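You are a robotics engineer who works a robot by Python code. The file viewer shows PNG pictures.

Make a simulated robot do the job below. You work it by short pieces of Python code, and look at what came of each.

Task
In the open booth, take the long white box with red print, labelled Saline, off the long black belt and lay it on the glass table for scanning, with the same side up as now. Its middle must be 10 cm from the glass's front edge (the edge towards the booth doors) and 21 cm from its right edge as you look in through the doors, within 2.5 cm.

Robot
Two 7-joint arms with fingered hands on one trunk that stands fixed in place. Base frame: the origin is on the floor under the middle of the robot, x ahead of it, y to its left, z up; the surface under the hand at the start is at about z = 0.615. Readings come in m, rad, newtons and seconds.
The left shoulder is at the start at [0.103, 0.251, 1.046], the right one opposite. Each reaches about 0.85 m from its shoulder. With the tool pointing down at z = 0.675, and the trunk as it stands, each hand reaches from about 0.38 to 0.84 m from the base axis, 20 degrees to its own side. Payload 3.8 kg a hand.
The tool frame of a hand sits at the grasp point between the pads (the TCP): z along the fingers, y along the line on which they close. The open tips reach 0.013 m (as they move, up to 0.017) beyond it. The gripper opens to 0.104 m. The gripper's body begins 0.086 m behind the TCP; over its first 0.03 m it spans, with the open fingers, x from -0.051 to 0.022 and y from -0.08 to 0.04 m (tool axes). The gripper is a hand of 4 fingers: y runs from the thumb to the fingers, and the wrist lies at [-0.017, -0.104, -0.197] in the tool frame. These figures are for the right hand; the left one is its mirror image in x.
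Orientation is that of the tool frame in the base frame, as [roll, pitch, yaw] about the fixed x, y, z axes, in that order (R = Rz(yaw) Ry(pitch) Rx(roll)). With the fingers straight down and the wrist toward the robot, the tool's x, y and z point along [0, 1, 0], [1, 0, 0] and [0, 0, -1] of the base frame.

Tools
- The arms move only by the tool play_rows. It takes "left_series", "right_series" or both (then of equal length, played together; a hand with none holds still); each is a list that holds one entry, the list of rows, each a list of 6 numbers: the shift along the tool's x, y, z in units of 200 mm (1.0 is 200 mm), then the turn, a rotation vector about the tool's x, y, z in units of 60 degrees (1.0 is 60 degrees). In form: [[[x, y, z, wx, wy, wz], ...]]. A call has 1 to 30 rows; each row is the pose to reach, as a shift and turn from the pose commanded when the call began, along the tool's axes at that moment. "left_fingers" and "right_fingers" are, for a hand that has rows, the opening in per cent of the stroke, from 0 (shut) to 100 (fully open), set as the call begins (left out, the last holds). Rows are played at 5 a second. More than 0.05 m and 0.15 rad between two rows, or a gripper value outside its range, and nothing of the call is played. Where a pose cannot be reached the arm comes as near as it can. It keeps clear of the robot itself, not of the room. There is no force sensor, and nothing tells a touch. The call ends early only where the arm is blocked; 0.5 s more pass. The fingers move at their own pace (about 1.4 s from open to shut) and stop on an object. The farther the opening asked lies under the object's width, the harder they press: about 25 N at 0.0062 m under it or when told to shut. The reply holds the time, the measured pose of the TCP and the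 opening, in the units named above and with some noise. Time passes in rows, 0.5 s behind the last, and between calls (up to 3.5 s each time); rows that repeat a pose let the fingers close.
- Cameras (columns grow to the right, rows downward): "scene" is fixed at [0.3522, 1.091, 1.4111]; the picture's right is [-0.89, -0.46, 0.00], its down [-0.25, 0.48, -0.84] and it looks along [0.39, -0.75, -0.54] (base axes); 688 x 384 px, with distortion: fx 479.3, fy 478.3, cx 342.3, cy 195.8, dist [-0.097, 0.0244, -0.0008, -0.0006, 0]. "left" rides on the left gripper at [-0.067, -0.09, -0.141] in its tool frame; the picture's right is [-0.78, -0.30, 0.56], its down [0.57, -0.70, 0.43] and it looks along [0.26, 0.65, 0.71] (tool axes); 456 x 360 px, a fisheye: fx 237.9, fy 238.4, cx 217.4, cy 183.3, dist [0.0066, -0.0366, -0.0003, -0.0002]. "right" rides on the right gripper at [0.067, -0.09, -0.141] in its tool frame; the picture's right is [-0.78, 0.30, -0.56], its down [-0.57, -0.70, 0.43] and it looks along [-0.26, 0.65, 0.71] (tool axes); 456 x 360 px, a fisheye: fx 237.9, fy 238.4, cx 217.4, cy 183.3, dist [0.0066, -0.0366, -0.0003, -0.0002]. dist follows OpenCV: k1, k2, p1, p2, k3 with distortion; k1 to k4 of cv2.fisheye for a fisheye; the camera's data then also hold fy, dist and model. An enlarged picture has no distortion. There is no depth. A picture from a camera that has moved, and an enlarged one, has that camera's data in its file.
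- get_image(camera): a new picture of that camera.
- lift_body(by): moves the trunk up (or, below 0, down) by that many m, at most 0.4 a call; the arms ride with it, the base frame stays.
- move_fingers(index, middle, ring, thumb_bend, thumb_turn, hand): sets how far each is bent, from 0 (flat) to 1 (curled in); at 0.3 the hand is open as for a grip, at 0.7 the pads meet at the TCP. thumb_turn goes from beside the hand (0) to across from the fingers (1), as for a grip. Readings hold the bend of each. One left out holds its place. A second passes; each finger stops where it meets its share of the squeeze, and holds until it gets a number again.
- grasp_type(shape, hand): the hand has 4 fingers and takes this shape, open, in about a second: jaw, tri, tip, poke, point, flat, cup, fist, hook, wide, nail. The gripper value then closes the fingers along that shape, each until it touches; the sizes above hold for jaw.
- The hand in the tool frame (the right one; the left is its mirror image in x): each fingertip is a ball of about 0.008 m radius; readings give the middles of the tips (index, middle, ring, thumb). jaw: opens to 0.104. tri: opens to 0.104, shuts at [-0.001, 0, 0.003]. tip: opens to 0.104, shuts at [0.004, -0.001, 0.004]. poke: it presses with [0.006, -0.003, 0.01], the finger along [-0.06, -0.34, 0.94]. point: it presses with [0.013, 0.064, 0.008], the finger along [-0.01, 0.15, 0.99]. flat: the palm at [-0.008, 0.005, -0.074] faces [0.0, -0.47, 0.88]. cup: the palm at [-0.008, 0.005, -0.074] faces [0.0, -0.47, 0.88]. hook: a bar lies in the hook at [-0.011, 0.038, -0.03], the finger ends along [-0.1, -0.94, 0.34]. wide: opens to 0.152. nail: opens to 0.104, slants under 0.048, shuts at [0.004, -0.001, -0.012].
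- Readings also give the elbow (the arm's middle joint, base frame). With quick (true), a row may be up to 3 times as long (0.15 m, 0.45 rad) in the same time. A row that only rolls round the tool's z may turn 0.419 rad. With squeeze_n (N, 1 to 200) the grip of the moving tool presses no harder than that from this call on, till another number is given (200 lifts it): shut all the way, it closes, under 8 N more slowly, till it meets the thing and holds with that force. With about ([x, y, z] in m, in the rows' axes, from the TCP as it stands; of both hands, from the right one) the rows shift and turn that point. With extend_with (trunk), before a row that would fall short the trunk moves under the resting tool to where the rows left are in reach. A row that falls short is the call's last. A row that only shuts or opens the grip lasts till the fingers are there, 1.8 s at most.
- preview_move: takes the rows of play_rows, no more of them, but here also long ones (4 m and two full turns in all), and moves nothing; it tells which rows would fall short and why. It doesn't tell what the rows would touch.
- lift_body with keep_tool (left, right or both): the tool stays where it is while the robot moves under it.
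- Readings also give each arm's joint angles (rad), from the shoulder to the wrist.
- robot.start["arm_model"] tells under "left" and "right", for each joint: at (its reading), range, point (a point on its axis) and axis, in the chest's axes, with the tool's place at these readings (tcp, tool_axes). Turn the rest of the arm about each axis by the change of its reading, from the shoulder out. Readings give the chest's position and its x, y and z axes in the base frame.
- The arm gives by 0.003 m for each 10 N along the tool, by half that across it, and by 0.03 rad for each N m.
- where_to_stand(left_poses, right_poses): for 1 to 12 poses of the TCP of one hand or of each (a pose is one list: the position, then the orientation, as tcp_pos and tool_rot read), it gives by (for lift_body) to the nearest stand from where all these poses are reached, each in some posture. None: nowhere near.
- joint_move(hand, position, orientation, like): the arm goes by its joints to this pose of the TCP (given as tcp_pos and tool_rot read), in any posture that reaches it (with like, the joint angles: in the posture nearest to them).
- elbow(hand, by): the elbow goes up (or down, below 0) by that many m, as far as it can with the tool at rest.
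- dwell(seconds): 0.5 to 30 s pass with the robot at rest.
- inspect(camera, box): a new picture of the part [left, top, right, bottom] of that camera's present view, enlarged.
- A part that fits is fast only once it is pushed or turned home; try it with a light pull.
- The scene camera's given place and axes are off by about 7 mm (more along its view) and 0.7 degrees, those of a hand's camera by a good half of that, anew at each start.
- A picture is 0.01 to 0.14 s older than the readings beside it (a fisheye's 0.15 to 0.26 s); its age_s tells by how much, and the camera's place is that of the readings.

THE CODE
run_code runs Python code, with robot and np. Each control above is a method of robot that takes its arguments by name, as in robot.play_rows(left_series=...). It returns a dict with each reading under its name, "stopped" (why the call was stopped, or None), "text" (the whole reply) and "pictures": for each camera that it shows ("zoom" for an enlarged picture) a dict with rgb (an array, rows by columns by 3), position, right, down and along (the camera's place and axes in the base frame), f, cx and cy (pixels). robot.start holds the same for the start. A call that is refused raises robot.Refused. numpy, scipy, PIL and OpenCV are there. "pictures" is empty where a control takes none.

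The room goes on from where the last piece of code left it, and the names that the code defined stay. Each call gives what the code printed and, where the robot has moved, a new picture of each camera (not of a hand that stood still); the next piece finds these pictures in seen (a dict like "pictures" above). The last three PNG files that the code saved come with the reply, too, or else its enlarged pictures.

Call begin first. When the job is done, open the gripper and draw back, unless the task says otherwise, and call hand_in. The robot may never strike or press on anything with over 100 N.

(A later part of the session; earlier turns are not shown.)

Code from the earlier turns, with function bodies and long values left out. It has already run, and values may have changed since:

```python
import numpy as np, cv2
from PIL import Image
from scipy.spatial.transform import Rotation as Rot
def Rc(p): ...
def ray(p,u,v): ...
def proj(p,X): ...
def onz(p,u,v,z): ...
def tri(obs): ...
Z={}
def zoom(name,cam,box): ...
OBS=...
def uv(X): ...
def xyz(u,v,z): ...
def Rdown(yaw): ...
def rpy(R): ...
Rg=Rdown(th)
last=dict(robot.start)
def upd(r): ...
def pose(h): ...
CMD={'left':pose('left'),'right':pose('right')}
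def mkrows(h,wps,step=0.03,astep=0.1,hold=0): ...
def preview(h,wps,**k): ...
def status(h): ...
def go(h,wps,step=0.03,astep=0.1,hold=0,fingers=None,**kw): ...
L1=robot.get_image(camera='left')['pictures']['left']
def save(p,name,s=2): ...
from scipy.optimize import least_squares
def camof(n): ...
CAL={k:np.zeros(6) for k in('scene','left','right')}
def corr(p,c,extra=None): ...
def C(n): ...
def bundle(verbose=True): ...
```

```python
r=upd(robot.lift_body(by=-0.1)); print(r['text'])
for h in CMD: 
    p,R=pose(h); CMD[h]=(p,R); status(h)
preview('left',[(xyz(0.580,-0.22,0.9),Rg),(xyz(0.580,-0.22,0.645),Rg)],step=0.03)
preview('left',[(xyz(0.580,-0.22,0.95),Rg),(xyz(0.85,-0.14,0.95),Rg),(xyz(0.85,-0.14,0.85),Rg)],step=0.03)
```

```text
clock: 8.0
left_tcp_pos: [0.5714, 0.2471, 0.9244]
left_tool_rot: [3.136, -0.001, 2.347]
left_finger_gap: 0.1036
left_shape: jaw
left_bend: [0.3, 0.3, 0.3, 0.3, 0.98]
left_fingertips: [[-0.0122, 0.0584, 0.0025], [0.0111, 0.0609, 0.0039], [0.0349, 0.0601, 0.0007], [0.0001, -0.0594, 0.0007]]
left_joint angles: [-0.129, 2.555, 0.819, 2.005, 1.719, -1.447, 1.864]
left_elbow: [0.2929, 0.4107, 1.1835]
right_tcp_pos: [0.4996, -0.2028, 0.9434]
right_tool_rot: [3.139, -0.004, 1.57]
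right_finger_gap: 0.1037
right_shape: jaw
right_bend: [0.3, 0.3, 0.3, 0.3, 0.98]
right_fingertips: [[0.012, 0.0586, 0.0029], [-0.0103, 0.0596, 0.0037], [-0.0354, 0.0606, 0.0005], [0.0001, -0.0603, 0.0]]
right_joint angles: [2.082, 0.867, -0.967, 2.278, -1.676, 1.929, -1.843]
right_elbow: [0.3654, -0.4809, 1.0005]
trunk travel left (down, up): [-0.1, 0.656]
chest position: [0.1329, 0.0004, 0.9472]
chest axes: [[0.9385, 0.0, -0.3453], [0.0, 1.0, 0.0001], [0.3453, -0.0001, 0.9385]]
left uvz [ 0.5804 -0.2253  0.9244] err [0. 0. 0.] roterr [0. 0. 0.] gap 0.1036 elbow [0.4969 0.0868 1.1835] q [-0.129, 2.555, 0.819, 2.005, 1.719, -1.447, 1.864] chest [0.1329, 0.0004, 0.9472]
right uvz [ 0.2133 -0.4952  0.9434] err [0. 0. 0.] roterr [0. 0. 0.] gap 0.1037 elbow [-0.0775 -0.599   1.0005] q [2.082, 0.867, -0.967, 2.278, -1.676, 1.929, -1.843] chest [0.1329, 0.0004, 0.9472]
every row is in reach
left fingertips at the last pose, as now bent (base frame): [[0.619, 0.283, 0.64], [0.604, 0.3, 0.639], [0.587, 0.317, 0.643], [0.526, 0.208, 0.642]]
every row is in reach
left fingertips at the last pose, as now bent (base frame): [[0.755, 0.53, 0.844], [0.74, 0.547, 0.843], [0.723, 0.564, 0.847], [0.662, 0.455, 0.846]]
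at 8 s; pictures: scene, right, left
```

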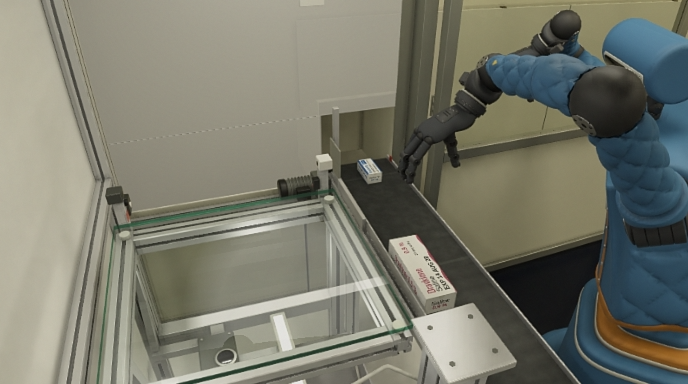

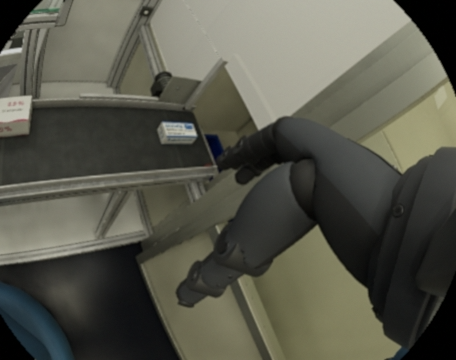

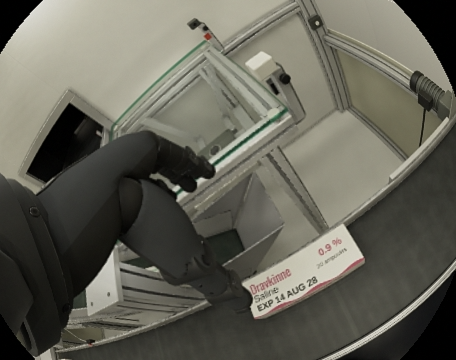

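```python
zoom('s_rail','scene',[350,205,430,290])
zoom('l2_rail','left',[320,140,430,275])
zoom('l2_gFR','left',[235,45,325,135])
```

```text
s_rail {'position': array([0.3522, 1.091 , 1.4111]), 'right': array([-0.8874, -0.461 ,  0.    ]), 'down': array([-0.2502,  0.4816, -0.8399]), 'along': array([ 0.3872, -0.7454, -0.5427]), 'f': 2132.2, 'cx': 130.3, 'cy': -41.3, 'age_s': 0.11, 'rgb': (382, 688, 3)}
l2_rail {'position': array([0.555 , 0.1364, 1.0632]), 'right': array([ 0.3366, -0.7574, -0.5595]), 'down': array([-0.8997, -0.0834, -0.4284]), 'along': array([ 0.2778,  0.6476, -0.7096]), 'f': 464.6, 'cx': -214.9, 'cy': 145.8, 'age_s': 0.179, 'rgb': (456, 456, 3)}
l2_gFR {'position': array([0.555 , 0.1364, 1.0632]), 'right': array([ 0.3366, -0.7574, -0.5595]), 'down': array([-0.8997, -0.0834, -0.4284]), 'along': array([ 0.2778,  0.6476, -0.7096]), 'f': 884.0, 'cx': -54.1, 'cy': 637.9, 'age_s': 0.179, 'rgb': (456, 456, 3)}
at 8 s; pictures: s_rail.png, l2_rail.png, l2_gFR.png
```

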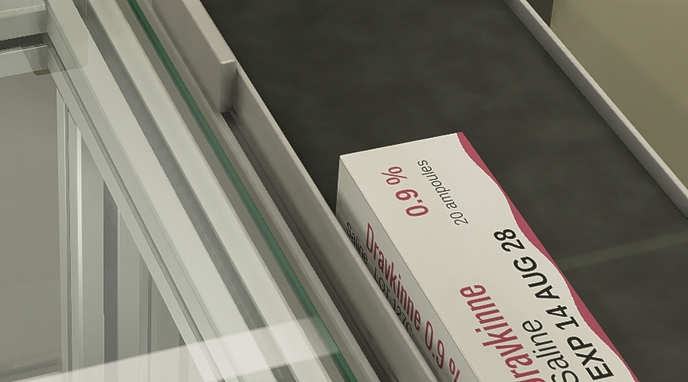

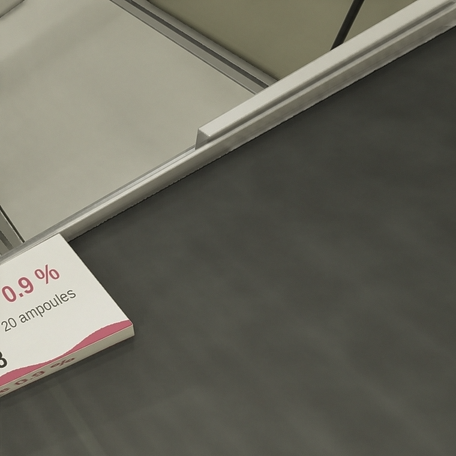

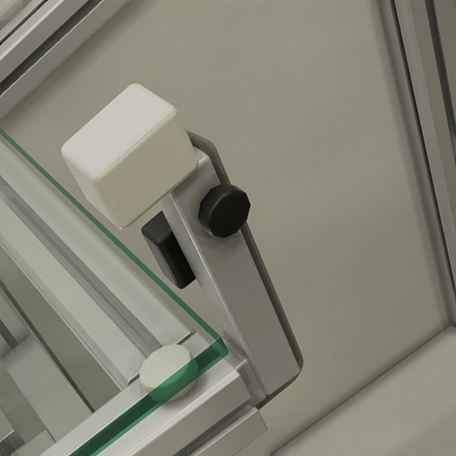

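```python
OBS['gFR']+=[('l2_gFR',220,336)]
OBS['padFR']+=[('l2_gFR',165,366)]
OBS['farR']+=[('l2_rail',59,233),('s_rail',340,155)]
OBS['nearR']+=[('l2_rail',133,322),('s_rail',461,132)]
P=bundle()
def line_uz(obs):
    A=[];b=[]
    for n,a,c in obs:
        o,d=ray(C(n),a,c); o=uv(o); d=uv(d); nn=np.array([-d[2],d[0]]); nn/=np.linalg.norm(nn)
        A.append(nn); b.append(nn@o[[0,2]])
    return np.linalg.lstsq(np.array(A),np.array(b),rcond=None)[0]
print('rail top inner',line_uz([('s_rail',291,148),('l2_rail',130,191)]))
print('rail top outer',line_uz([('s_rail',284,150),('l2_rail',130,186)]))
print('rail foot',uv(onz(C('l2_rail'),130,207,0.615)),uv(onz(C('l2_rail'),300,110,0.615)))
print('guard',uv(tri([(C('s_rail'),234,61),(C('l2_rail'),208,136)])[0]))
```

```text
cost 15.048899658246922 {'scene': array([ 0.0053,  0.0006,  0.0055, -0.0084,  0.0073, -0.0016]), 'left': array([ 0.    , -0.0014, -0.004 , -0.0012, -0.0005, -0.0029]), 'right': array([-0.0036,  0.0023, -0.0011, -0.0055, -0.0031, -0.0021])}
gFR [ 0.7513 -0.3504  0.8258]
gFL [0.7469 0.0723 0.8273]
gBR [ 1.2237 -0.347   0.8249]
padFR [ 0.7694 -0.3306  0.8146]
padFL [0.765  0.0571 0.817 ]
padBR [ 1.2039 -0.3273  0.8132]
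bolt1 [0.7231 0.083  0.8246]
farR [ 0.6156 -0.3262  0.6633]
nearR [ 0.5422 -0.3258  0.6637]
nearL [ 0.5437 -0.1115  0.6654]
farL [ 0.6166 -0.1123  0.6646]
nearLb [ 0.5434 -0.1113  0.6156]
red [ 1.1935 -0.3571  0.8374]
rail top inner [0.6255 0.6356]
rail top outer [0.6293 0.6341]
rail foot [ 0.621  -0.3842  0.615 ] [ 0.6234 -0.5168  0.615 ]
guard [ 0.6312 -0.4536  0.6425]
at 8 s; pictures: none, as the robot has not moved
```

```python
Rg=Rdown(np.radians(44.3))
bc=np.mean([P[k] for k in('farR','nearR','nearL','farL')],0); print(uv(bc))
gu,gv=uv(bc)[0],uv(bc)[1]-0.003
r=go('left',[(xyz(gu,gv,0.90),Rg),(xyz(gu,gv,0.735),Rg)],step=0.02,hold=2)
Z['L3']=robot.get_image(camera='left')['pictures']['left']; save(Z['L3'],'L3')
zoom('s3','scene',[340,160,520,330])
```

```text
[ 0.5795 -0.2189  0.6642]
rows 13 stopped None
left uvz [ 0.5803 -0.2241  0.7327] err [ 0.0007 -0.0021 -0.0023] roterr [-0.0068  0.0026  0.003 ] gap 0.1036 elbow [0.5821 0.0451 1.054 ] q [-0.702, 2.431, 0.929, 2.185, 1.194, -1.489, 2.236] chest [0.1339, -0.0001, 0.949]
s3 {'position': array([0.3522, 1.091 , 1.4111]), 'right': array([-0.8874, -0.461 ,  0.    ]), 'down': array([-0.2502,  0.4816, -0.8399]), 'along': array([ 0.3872, -0.7454, -0.5427]), 'f': 1053.3, 'cx': 146.7, 'cy': 79.8, 'age_s': 0.122, 'rgb': (382, 688, 3)}
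at 11 s; pictures: scene, left, L3.png, s3.png
```

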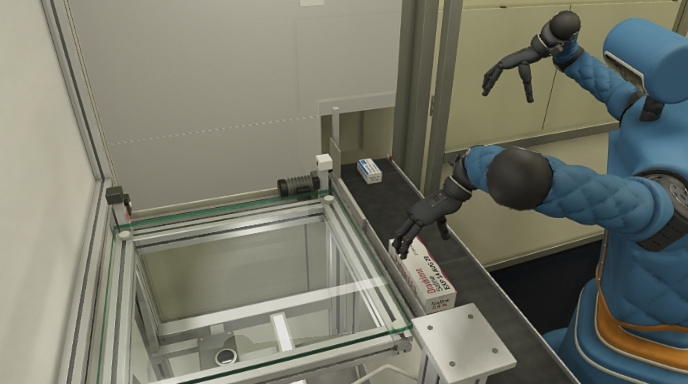

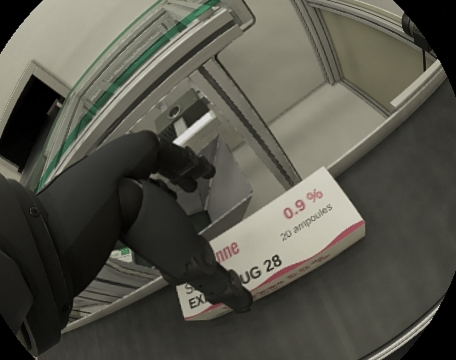

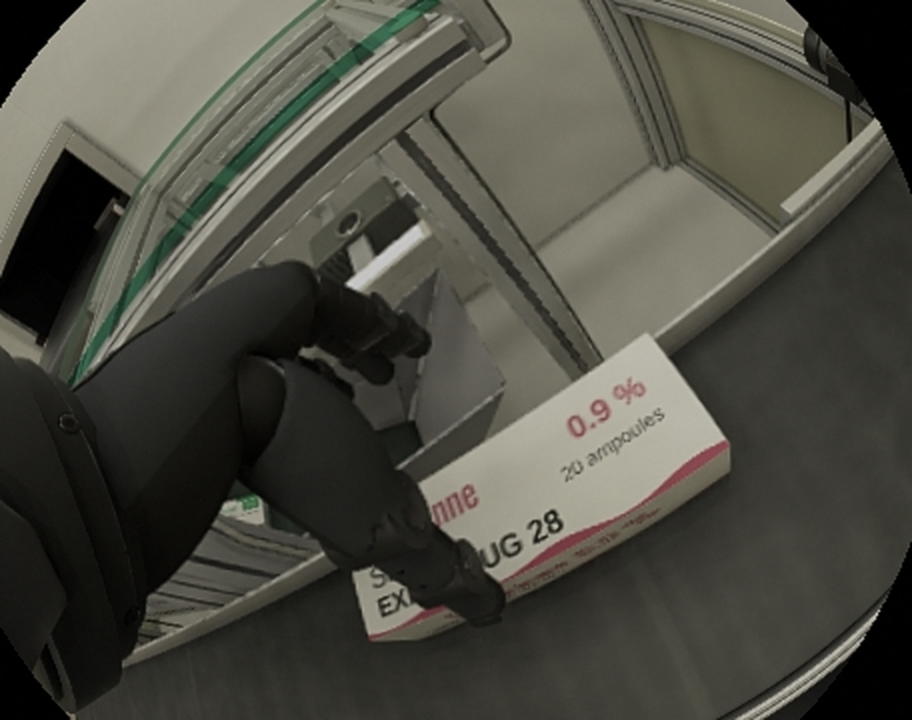

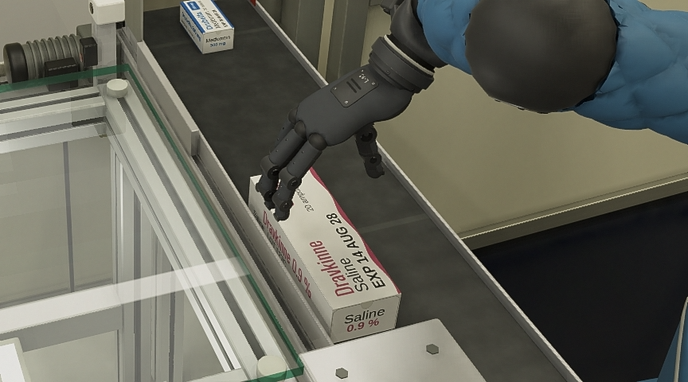

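```python
from PIL import ImageDraw
def tips(h='left'):
    p,R=pose(h); return np.array([p+R@np.array(t) for t in last[h+'_fingertips']])
def overlay(n,pts,name,s=2,crop=None):
    q=C(n); im=Image.fromarray(q['rgb']); im=im.resize((im.width*s,im.height*s),Image.LANCZOS); d=ImageDraw.Draw(im)
    for a,b in proj(q,pts):
        a=(a+.5)*s-.5;b=(b+.5)*s-.5; d.ellipse([a-3,b-3,a+3,b+3],outline=(0,255,0))
    if crop: im=im.crop([c*s for c in crop])
    im.save(name+'.png')
pts=np.vstack([[P[k] for k in('farR','nearR','nearL','farL')],tips()])
overlay('L3',pts,'o1'); overlay('s3',pts,'o2')
print([uv(t) for t in tips()])
for a,b in[(648,334),(729,441),(369,637)]: print(uv(onz(C('L3'),a/2-.25,b/2-.25,0.664)))
preview('left',[(xyz(gu,gv,0.655),Rg)],step=0.01)
```

```text
[array([ 0.6386, -0.2364,  0.7299]), array([ 0.6412, -0.2131,  0.7284]), array([ 0.6404, -0.1893,  0.7315]), array([ 0.5209, -0.2238,  0.7324])]
[ 0.6143 -0.3269  0.664 ]
[ 0.5443 -0.3272  0.664 ]
[ 0.5472 -0.1142  0.664 ]
every row is in reach
left fingertips at the last pose, as now bent (base frame): [[0.62, 0.281, 0.65], [0.605, 0.298, 0.649], [0.588, 0.315, 0.653], [0.527, 0.206, 0.652]]
at 11 s; pictures: scene, o1.png, o2.png
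```

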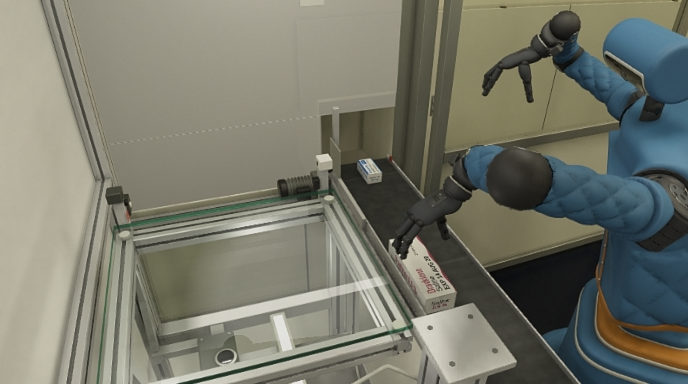

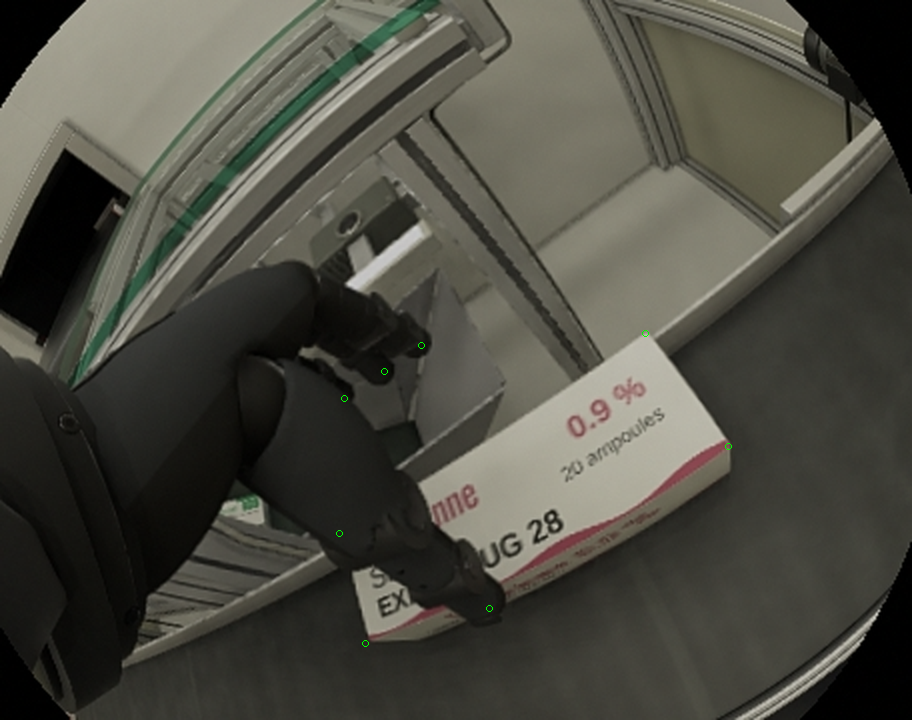

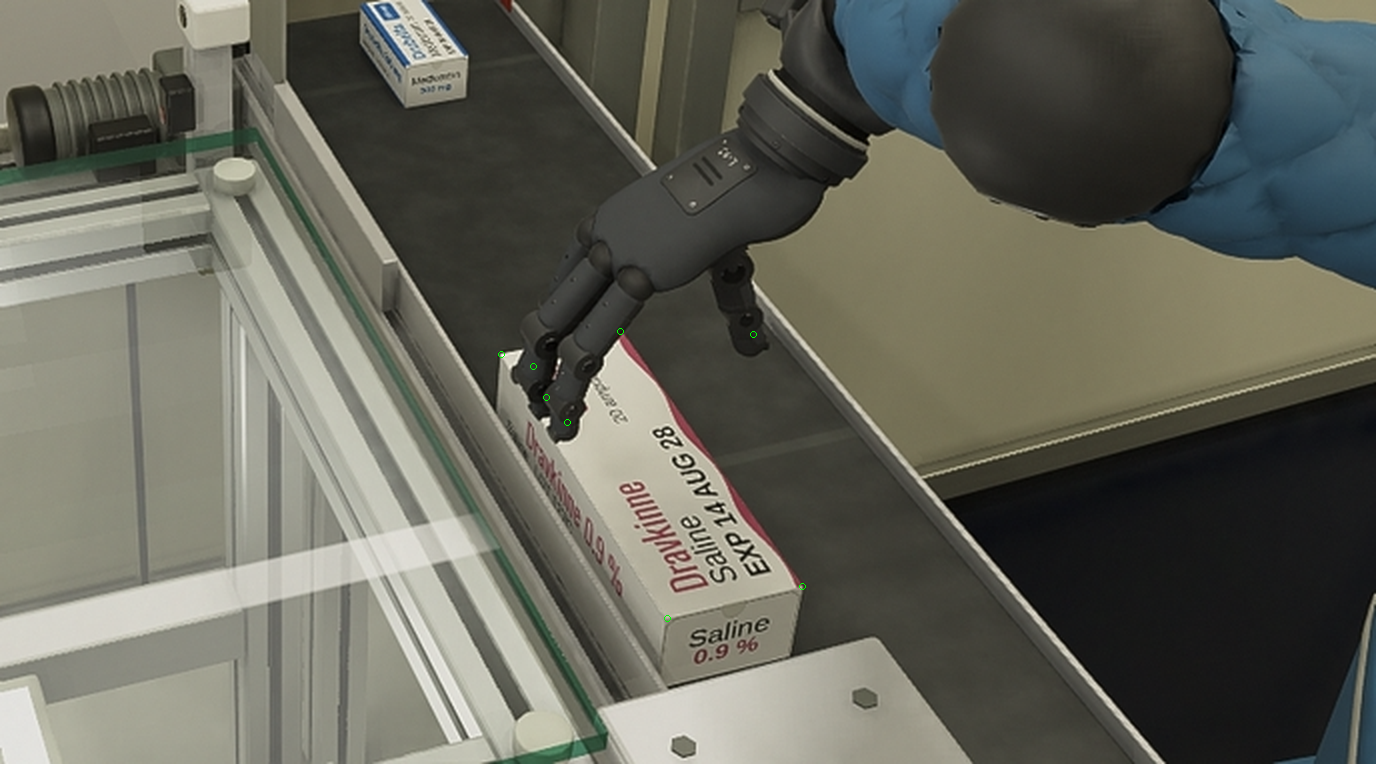

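```python
gu=0.5795; gv=-0.221
r=go('left',[(xyz(gu,gv,0.69),Rg),(xyz(gu,gv,0.656),Rg)],step=0.008,hold=2)
print([uv(t) for t in tips()])
Z['L4']=robot.get_image(camera='left')['pictures']['left']; save(Z['L4'],'L4')
zoom('s4','scene',[365,215,485,325])
```

```text
rows 13 stopped None
left uvz [ 0.5789 -0.222   0.6554] err [-0.0006 -0.001  -0.0006] roterr [-0.0096  0.0041  0.002 ] gap 0.103 elbow [0.5901 0.0238 1.0197] q [-0.871, 2.485, 0.838, 2.145, 1.014, -1.412, 2.368] chest [0.1327, -0.0006, 0.9488]
[array([ 0.6373, -0.2344,  0.6524]), array([ 0.6398, -0.2111,  0.6509]), array([ 0.6391, -0.1873,  0.654 ]), array([ 0.517 , -0.2222,  0.6556])]
s4 {'position': array([0.3522, 1.091 , 1.4111]), 'right': array([-0.8874, -0.461 ,  0.    ]), 'down': array([-0.2502,  0.4816, -0.8399]), 'along': array([ 0.3872, -0.7454, -0.5427]), 'f': 1629.4, 'cx': 58.7, 'cy': -65.6, 'age_s': 0.107, 'rgb': (382, 688, 3)}
at 14 s; pictures: scene, left, L4.png, s4.png
```

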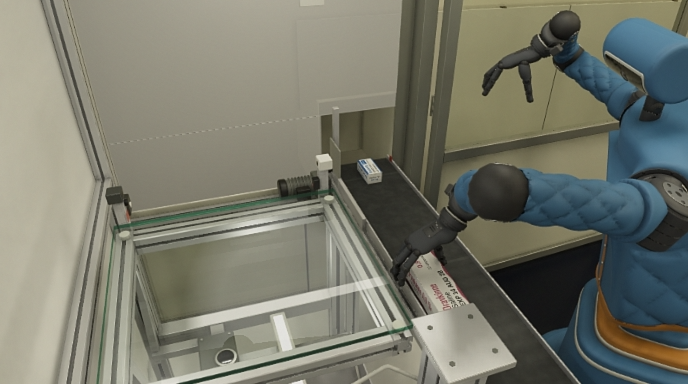

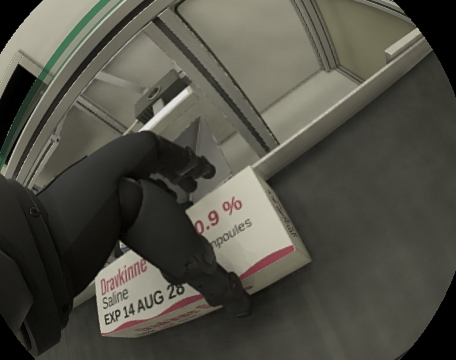

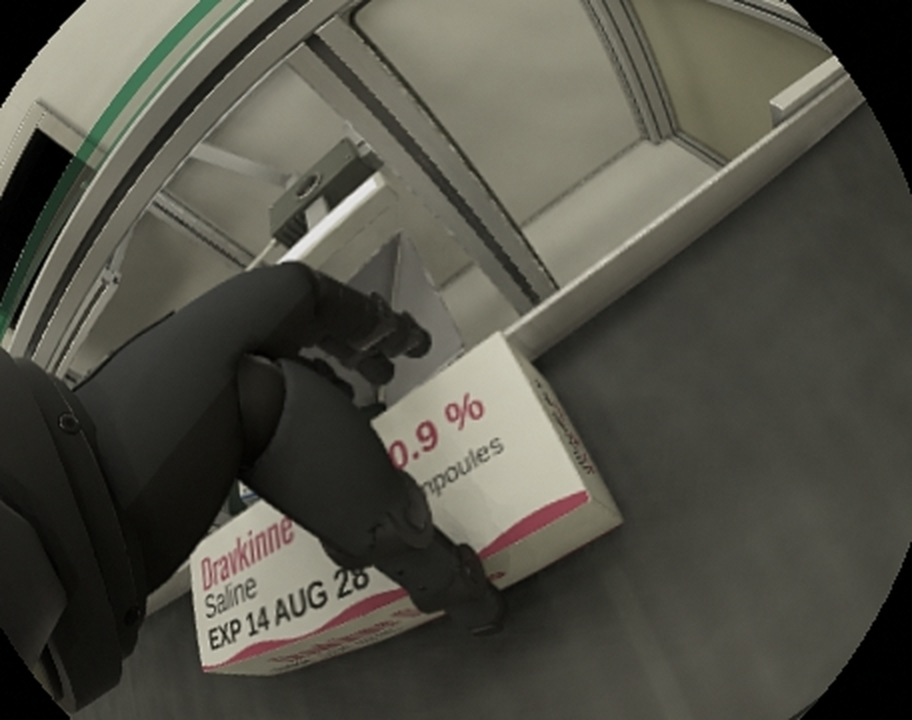

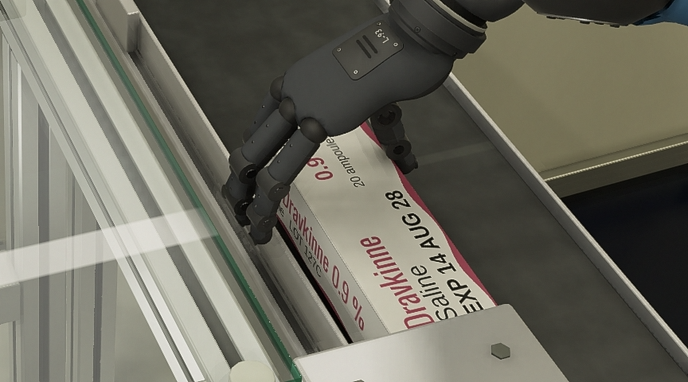

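```python
print(r['text'])
for k,(a,b,z) in {'farR':(499,333,.664),'nearR':(587,492,.664),'nearRb':(622,520,.615),'nearL':(204,669,.664),'farL':(190,553,.664),'nearLb':(245,675,.615)}.items(): print(k,uv(onz(C('L4'),a/2-.25,b/2-.25,z)))
zoom('l4a','left',[170,150,330,330])
zoom('l4b','left',[80,230,250,350])
zoom('s4b','scene',[340,140,420,200])
```

```text
clock: 14.0
left_tcp_pos: [0.5681, 0.2484, 0.6554]
left_tool_rot: [-3.132, 0.004, 2.346]
left_finger_gap: 0.103
left_shape: jaw
left_bend: [0.3, 0.3, 0.3, 0.23, 0.97]
left_fingertips: [[-0.0122, 0.0584, 0.0025], [0.0111, 0.0609, 0.0039], [0.0349, 0.0601, 0.0007], [-0.0004, -0.0619, 0.0004]]
left_joint angles: [-0.871, 2.485, 0.838, 2.145, 1.014, -1.412, 2.368]
left_elbow: [0.4034, 0.4313, 1.0197]
right_tcp_pos: [0.5, -0.2021, 0.9421]
right_tool_rot: [-3.141, -0.004, 1.57]
right_finger_gap: 0.1037
right_shape: jaw
right_bend: [0.3, 0.3, 0.3, 0.3, 0.98]
right_fingertips: [[0.012, 0.0586, 0.0029], [-0.0103, 0.0596, 0.0037], [-0.0354, 0.0606, 0.0005], [0.0001, -0.0603, 0.0]]
right_joint angles: [2.07, 0.864, -0.958, 2.276, -1.679, 1.936, -1.845]
right_elbow: [0.3701, -0.4788, 0.9963]
left joints allow a turn about the tool's z of: [1.745, -0.698]
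trunk travel left (down, up): [-0.1, 0.656]
chest position: [0.1327, -0.0006, 0.9488]
chest axes: [[0.9385, 0.0001, -0.3452], [0.0, 1.0, 0.0004], [0.3452, -0.0004, 0.9385]]
farR [ 0.6049 -0.2689  0.664 ]
nearR [ 0.535  -0.2686  0.664 ]
nearRb [ 0.5335 -0.2681  0.615 ]
nearL [ 0.5364 -0.0572  0.664 ]
farL [ 0.6066 -0.0571  0.664 ]
nearLb [ 0.5404 -0.0253  0.615 ]
l4a {'position': array([0.5519, 0.1401, 0.7961]), 'right': array([ 0.3289, -0.7662, -0.552 ]), 'down': array([-0.9041, -0.0867, -0.4182]), 'along': array([ 0.2726,  0.6367, -0.7213]), 'f': 483.5, 'cx': 137.3, 'cy': 73.5, 'age_s': 0.175, 'rgb': (456, 456, 3)}
l4b {'position': array([0.5519, 0.1401, 0.7961]), 'right': array([ 0.3289, -0.7662, -0.552 ]), 'down': array([-0.9041, -0.0867, -0.4182]), 'along': array([ 0.2726,  0.6367, -0.7213]), 'f': 448.6, 'cx': 380.6, 'cy': -47.5, 'age_s': 0.175, 'rgb': (456, 456, 3)}
s4b {'position': array([0.3522, 1.091 , 1.4111]), 'right': array([-0.8874, -0.461 ,  0.    ]), 'down': array([-0.2502,  0.4816, -0.8399]), 'along': array([ 0.3872, -0.7454, -0.5427]), 'f': 3035.1, 'cx': 104.2, 'cy': 355.0, 'age_s': 0.107, 'rgb': (382, 688, 3)}
at 14 s; pictures: l4a.png, l4b.png, s4b.png
```

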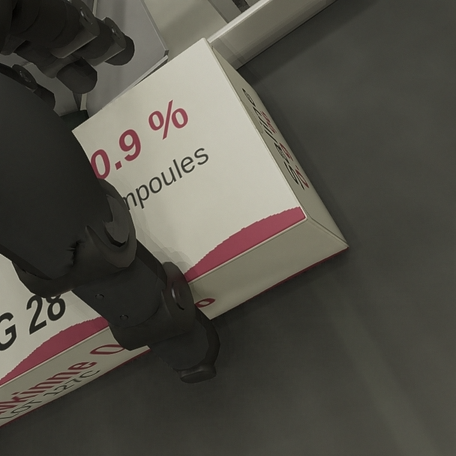

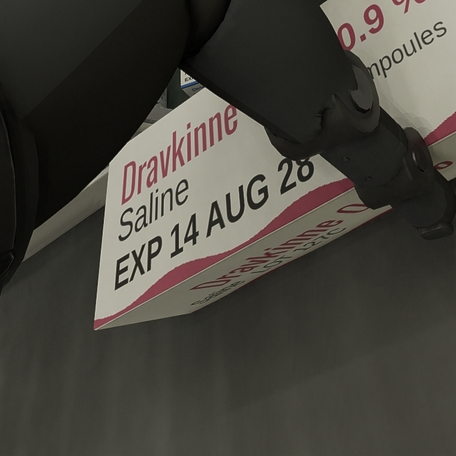

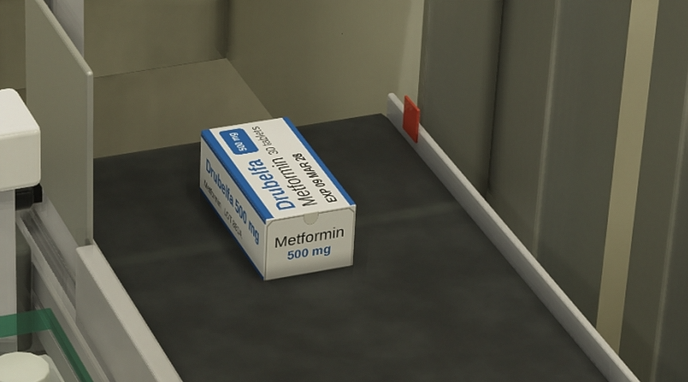

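```python
def boxpts(uc,vc,ztop,yaw=0,L=0.214,Wd=0.072,H=0.048):
    out=[]
    for dz in(0,-H):
        for su,sv in((1,-1),(-1,-1),(-1,1),(1,1)):
            a,b=su*Wd/2,sv*L/2
            out.append(xyz(uc+a*np.cos(yaw)-b*np.sin(yaw),vc+a*np.sin(yaw)+b*np.cos(yaw),ztop+dz))
    return np.array(out)
def wire(n,B,name,s=2,extra=None):
    q=C(n); im=Image.fromarray(q['rgb']); im=im.resize((im.width*s,im.height*s),Image.LANCZOS); d=ImageDraw.Draw(im)
    for i,j in[(0,1),(1,2),(2,3),(3,0),(4,5),(5,6),(6,7),(7,4),(0,4),(1,5),(2,6),(3,7)]:
        pp=(proj(q,np.linspace(B[i],B[j],12))+.5)*s-.5; d.line([tuple(a) for a in pp],fill=(0,255,0),width=1)
    if extra is not None:
        for a,b in (proj(q,extra)+.5)*s-.5: d.ellipse([a-3,b-3,a+3,b+3],outline=(0,255,255))
    im.save(name+'.png')
r=upd(robot.dwell(seconds=1.0)); status('left'); print(last['left_bend'],last['left_fingertips'])
Z['L5']=robot.get_image(camera='left')['pictures']['left']
zoom('s5','scene',[380,235,480,325])
B=boxpts(0.571,-0.163,0.664,-0.007)
wire('L5',B,'o1',extra=tips()); wire('s5',B,'o2',extra=tips())
```

```text
left uvz [ 0.5793 -0.2219  0.6536] err [-0.0002 -0.0009 -0.0024] roterr [-0.0046  0.0033  0.002 ] gap 0.0966 elbow [0.5926 0.0225 1.0166] q [-0.871, 2.485, 0.838, 2.145, 1.012, -1.414, 2.372] chest [0.133, -0.0004, 0.9487]
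[0.3, 0.3, 0.3, 0.36, 0.97] [[-0.0122, 0.0584, 0.0025], [0.0111, 0.0609, 0.0039], [0.0349, 0.0601, 0.0007], [-0.0012, -0.059, 0.0019]]
s5 {'position': array([0.3522, 1.091 , 1.4111]), 'right': array([-0.8874, -0.461 ,  0.    ]), 'down': array([-0.2502,  0.4816, -0.8399]), 'along': array([ 0.3872, -0.7454, -0.5427]), 'f': 1985.2, 'cx': -24.1, 'cy': -163.0, 'age_s': 0.104, 'rgb': (382, 688, 3)}
at 15 s; pictures: scene, left, s5.png, o1.png, o2.png
```

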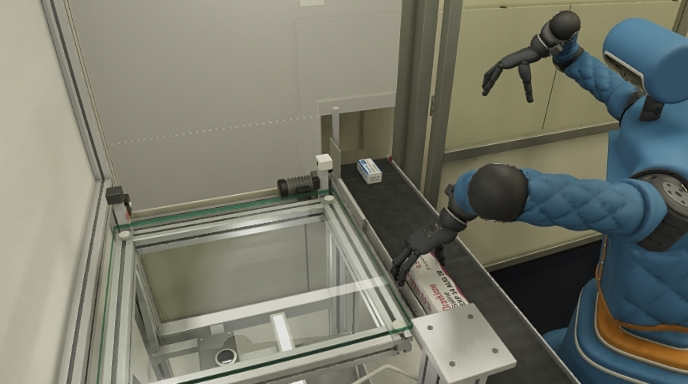

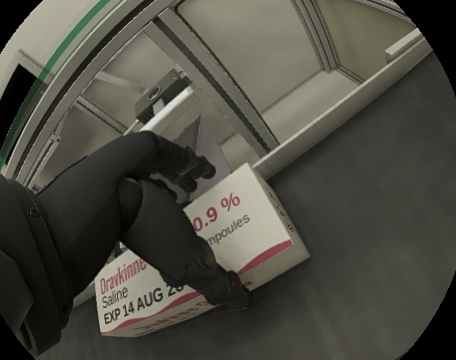

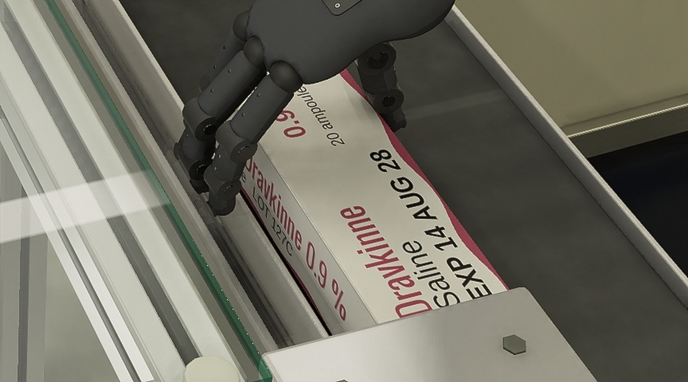

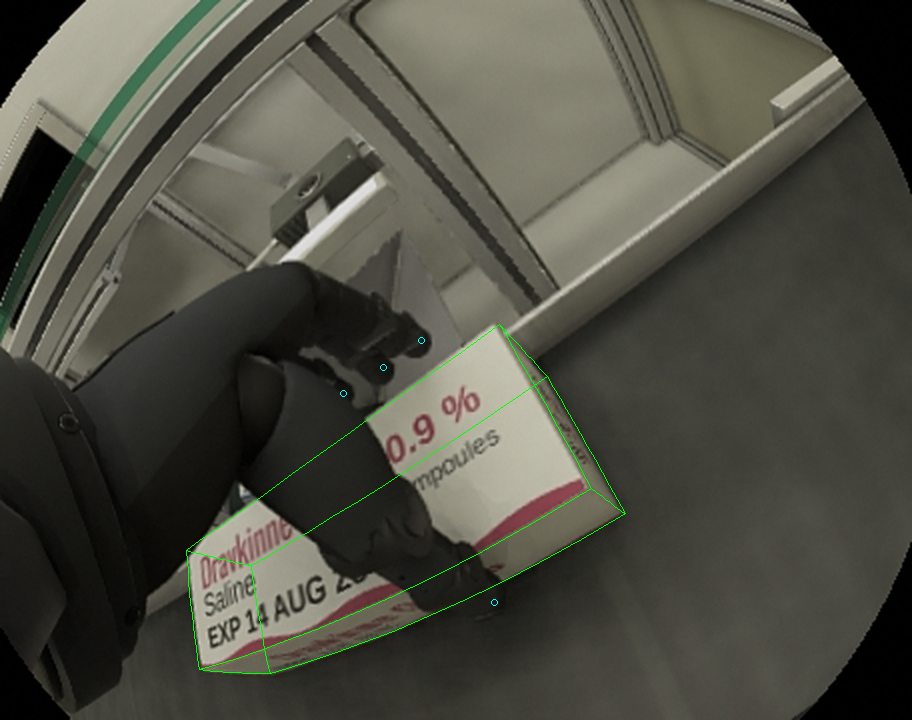

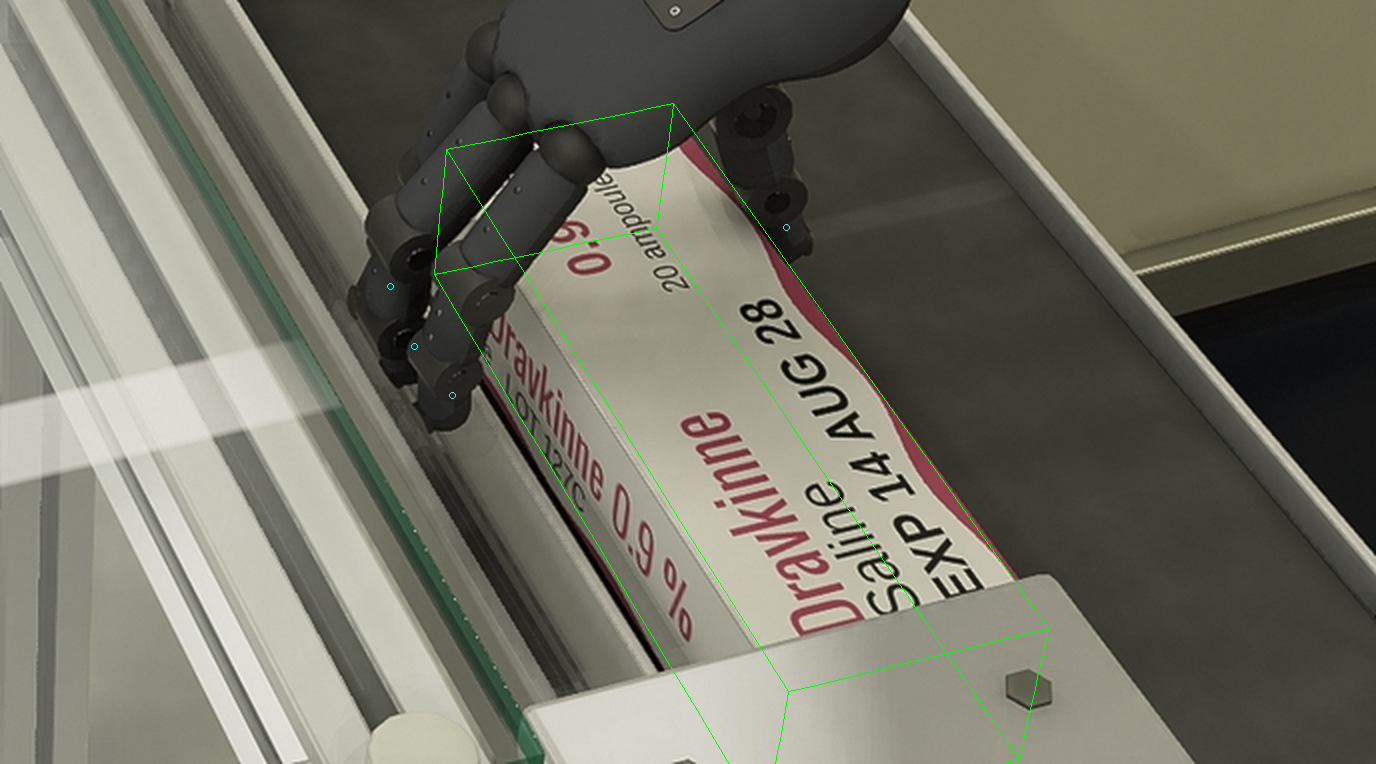

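```python
r=go('left',[(xyz(0.573,gv,0.657),Rg),(xyz(0.573,gv,0.715),Rg),(xyz(0.573,-0.165,0.715),Rg)],step=0.008,hold=3,fingers=100)
print(last['left_bend'],last['left_fingertips'])
Z['L6']=robot.get_image(camera='left')['pictures']['left']
zoom('s6','scene',[370,225,480,330])
B=boxpts(0.573,-0.162,0.664,-0.007)
wire('L6',B,'o1',extra=tips()); wire('s6',B,'o2',extra=tips())
```

```text
rows 20 stopped None
left uvz [ 0.5734 -0.1666  0.7119] err [ 0.0004 -0.0016 -0.0031] roterr [-0.0061  0.0019  0.002 ] gap 0.0998 elbow [0.5884 0.0952 1.0458] q [-0.688, 2.286, 0.827, 2.36, 1.066, -1.499, 2.293] chest [0.1318, 0.0004, 0.951]
[0.3, 0.3, 0.3, 0.14, 0.97] [[-0.0122, 0.0584, 0.0025], [0.0111, 0.0609, 0.0039], [0.0349, 0.0601, 0.0007], [-0.0006, -0.0602, 0.0006]]
s6 {'position': array([0.3522, 1.091 , 1.4111]), 'right': array([-0.8874, -0.461 ,  0.    ]), 'down': array([-0.2502,  0.4816, -0.8399]), 'along': array([ 0.3872, -0.7454, -0.5427]), 'f': 1704.8, 'cx': 45.6, 'cy': -104.3, 'age_s': 0.113, 'rgb': (382, 688, 3)}
at 22 s; pictures: scene, left, s6.png, o1.png, o2.png
```

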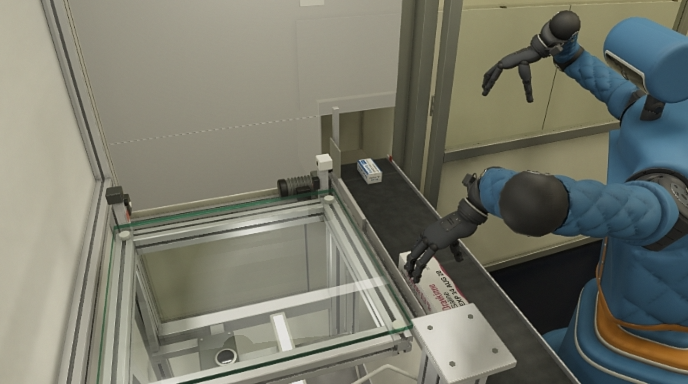

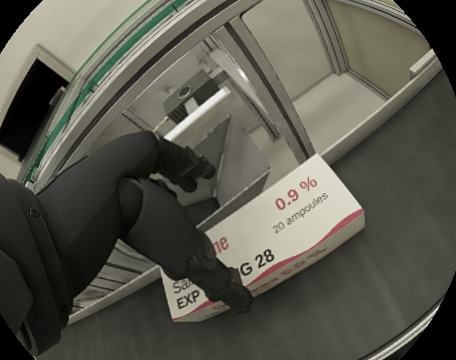

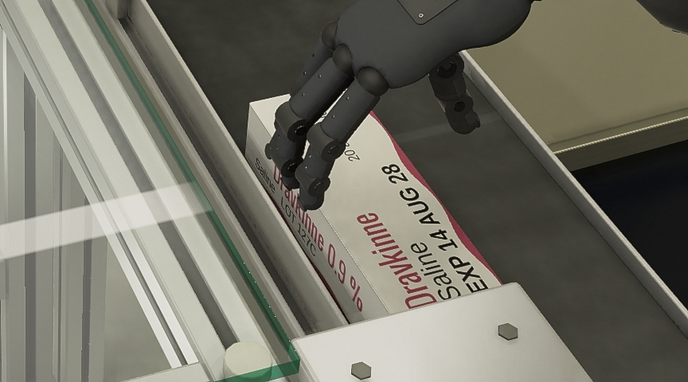

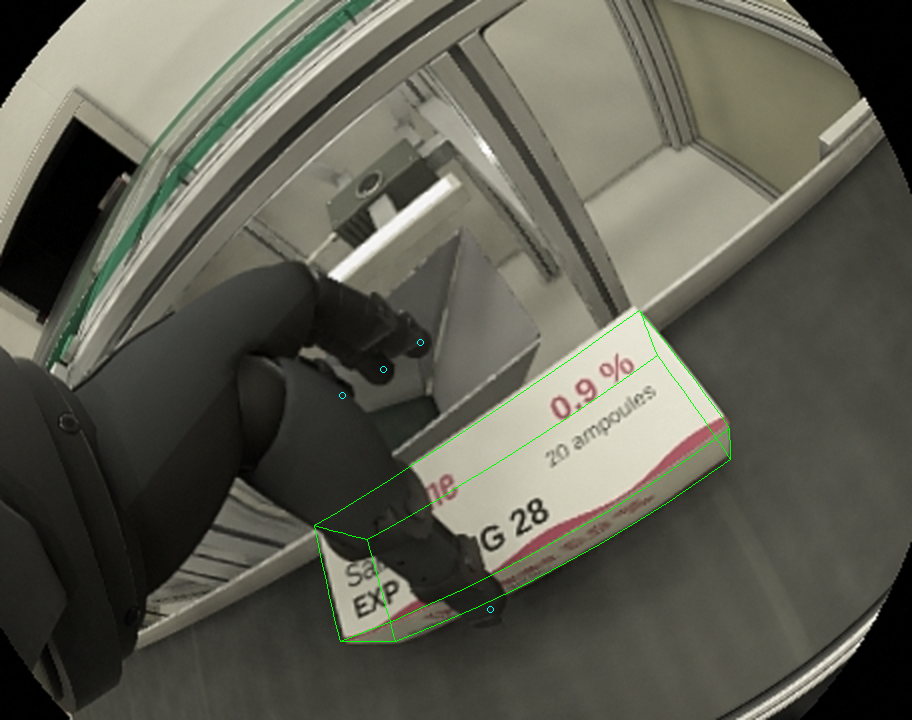

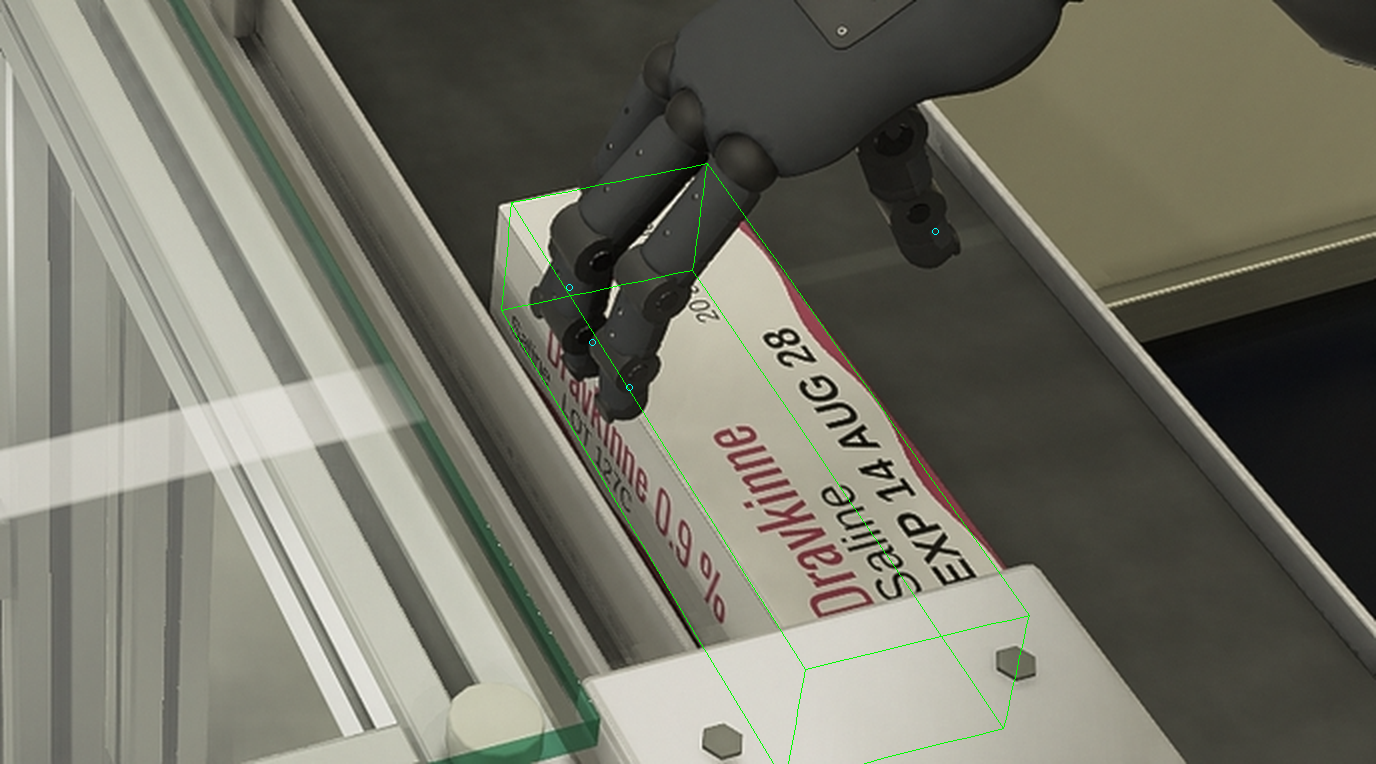

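```python
for i in range(4):
    r=upd(robot.dwell(seconds=0.5+0.1*i)); print(last['clock'],last['left_finger_gap'],last['left_bend'],last['left_fingertips'][3])
zoom('l7','left',[150,200,290,340])
```

```text
22.1 0.0998 [0.3, 0.3, 0.3, 0.14, 0.97] [-0.0006, -0.0602, 0.0006]
22.7 0.0998 [0.3, 0.3, 0.3, 0.14, 0.97] [-0.0006, -0.0602, 0.0006]
23.4 0.0998 [0.3, 0.3, 0.3, 0.14, 0.97] [-0.0006, -0.0602, 0.0006]
24.2 0.0998 [0.3, 0.3, 0.3, 0.14, 0.97] [-0.0006, -0.0602, 0.0006]
l7 {'position': array([0.5092, 0.175 , 0.8516]), 'right': array([ 0.3325, -0.7635, -0.5536]), 'down': array([-0.9025, -0.087 , -0.4219]), 'along': array([ 0.274 ,  0.6399, -0.718 ]), 'f': 614.9, 'cx': 219.0, 'cy': -43.2, 'age_s': 0.187, 'rgb': (456, 456, 3)}
at 24 s; pictures: scene, l7.png
```

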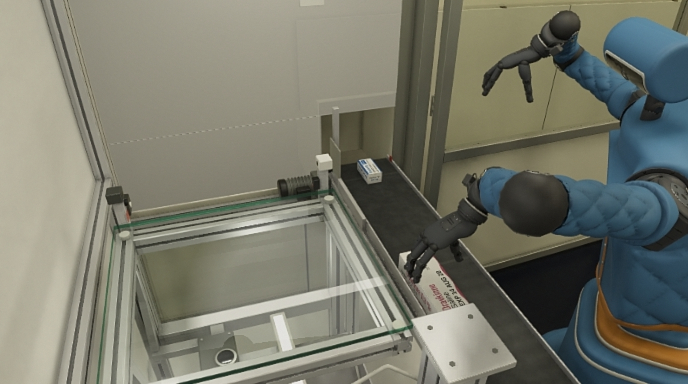

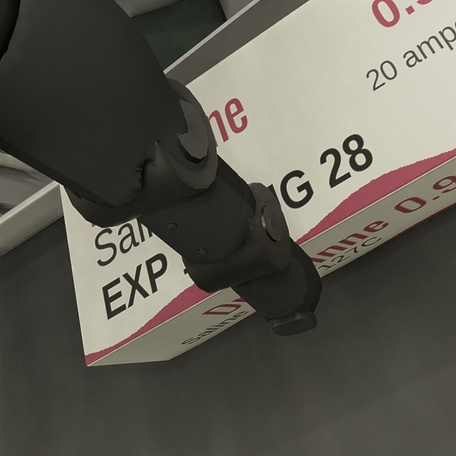

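```python
r=upd(robot.grasp_type(shape='jaw',hand='left')); print(r['stopped'],last['left_finger_gap'],last['left_bend'],last['left_fingertips'])
r=upd(robot.dwell(seconds=0.5)); print(last['left_finger_gap'],last['left_bend'],last['left_fingertips']); status('left')
Z['L7']=robot.get_image(camera='left')['pictures']['left']; save(Z['L7'],'L7')
```

```text
None 0.0998 [0.3, 0.3, 0.3, 0.14, 0.97] [[-0.0122, 0.0584, 0.0025], [0.0111, 0.0609, 0.0039], [0.0349, 0.0601, 0.0007], [-0.0006, -0.0602, 0.0006]]
0.0998 [0.3, 0.3, 0.3, 0.14, 0.97] [[-0.0122, 0.0584, 0.0025], [0.0111, 0.0609, 0.0039], [0.0349, 0.0601, 0.0007], [-0.0006, -0.0602, 0.0006]]
left uvz [ 0.5734 -0.1667  0.7119] err [ 0.0004 -0.0017 -0.0031] roterr [-0.0061  0.0019  0.002 ] gap 0.0998 elbow [0.5884 0.0952 1.0458] q [-0.688, 2.286, 0.827, 2.36, 1.066, -1.499, 2.293] chest [0.1318, 0.0004, 0.951]
at 26 s; pictures: scene, L7.png
```

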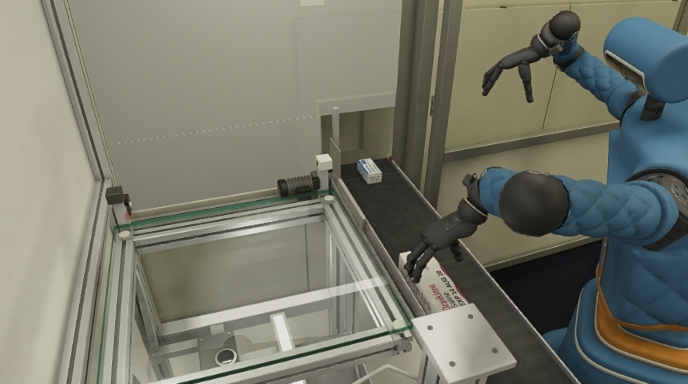

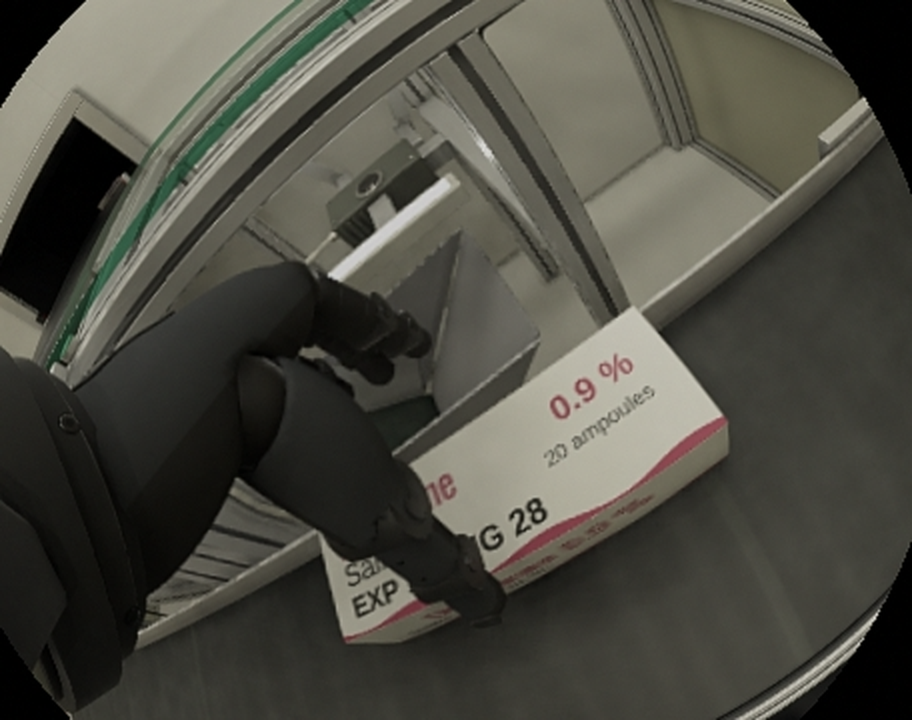

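```python
def fingers(val,n=3,**kw):
    r=upd(robot.play_rows(left_series=[[[0.0]*6]*n],left_fingers=val,**kw))
    print(val,r['stopped'],last['left_finger_gap'],last['left_bend'],last['left_fingertips']); return r
fingers(70); fingers(30); fingers(70); fingers(100); status('left')
```

```text
70 None 0.0736 [0.42, 0.42, 0.42, 0.42, 0.99] [[-0.0108, 0.0432, 0.0039], [0.0109, 0.0432, 0.0037], [0.0329, 0.0435, 0.0001], [0.0, -0.0453, 0.0029]]
30 None 0.0317 [0.58, 0.58, 0.58, 0.58, 1.0] [[-0.0092, 0.0226, 0.0035], [0.0112, 0.0227, 0.0038], [0.0319, 0.0239, 0.0], [0.0008, -0.0243, 0.0039]]
70 None 0.072 [0.42, 0.42, 0.42, 0.42, 0.99] [[-0.0112, 0.0439, 0.0042], [0.0109, 0.045, 0.004], [0.0332, 0.044, 0.0012], [0.0002, -0.0445, 0.0024]]
100 None 0.1014 [0.31, 0.3, 0.3, 0.28, 0.98] [[-0.0118, 0.0584, 0.0025], [0.0111, 0.0589, 0.0033], [0.0356, 0.0604, 0.0006], [-0.0005, -0.0611, 0.0014]]
left uvz [ 0.5734 -0.1667  0.7119] err [ 0.0004 -0.0017 -0.0031] roterr [-0.0061  0.0019  0.002 ] gap 0.1014 elbow [0.5884 0.0952 1.0458] q [-0.688, 2.286, 0.827, 2.36, 1.066, -1.499, 2.293] chest [0.1318, 0.0004, 0.951]
at 32 s; pictures: scene
```

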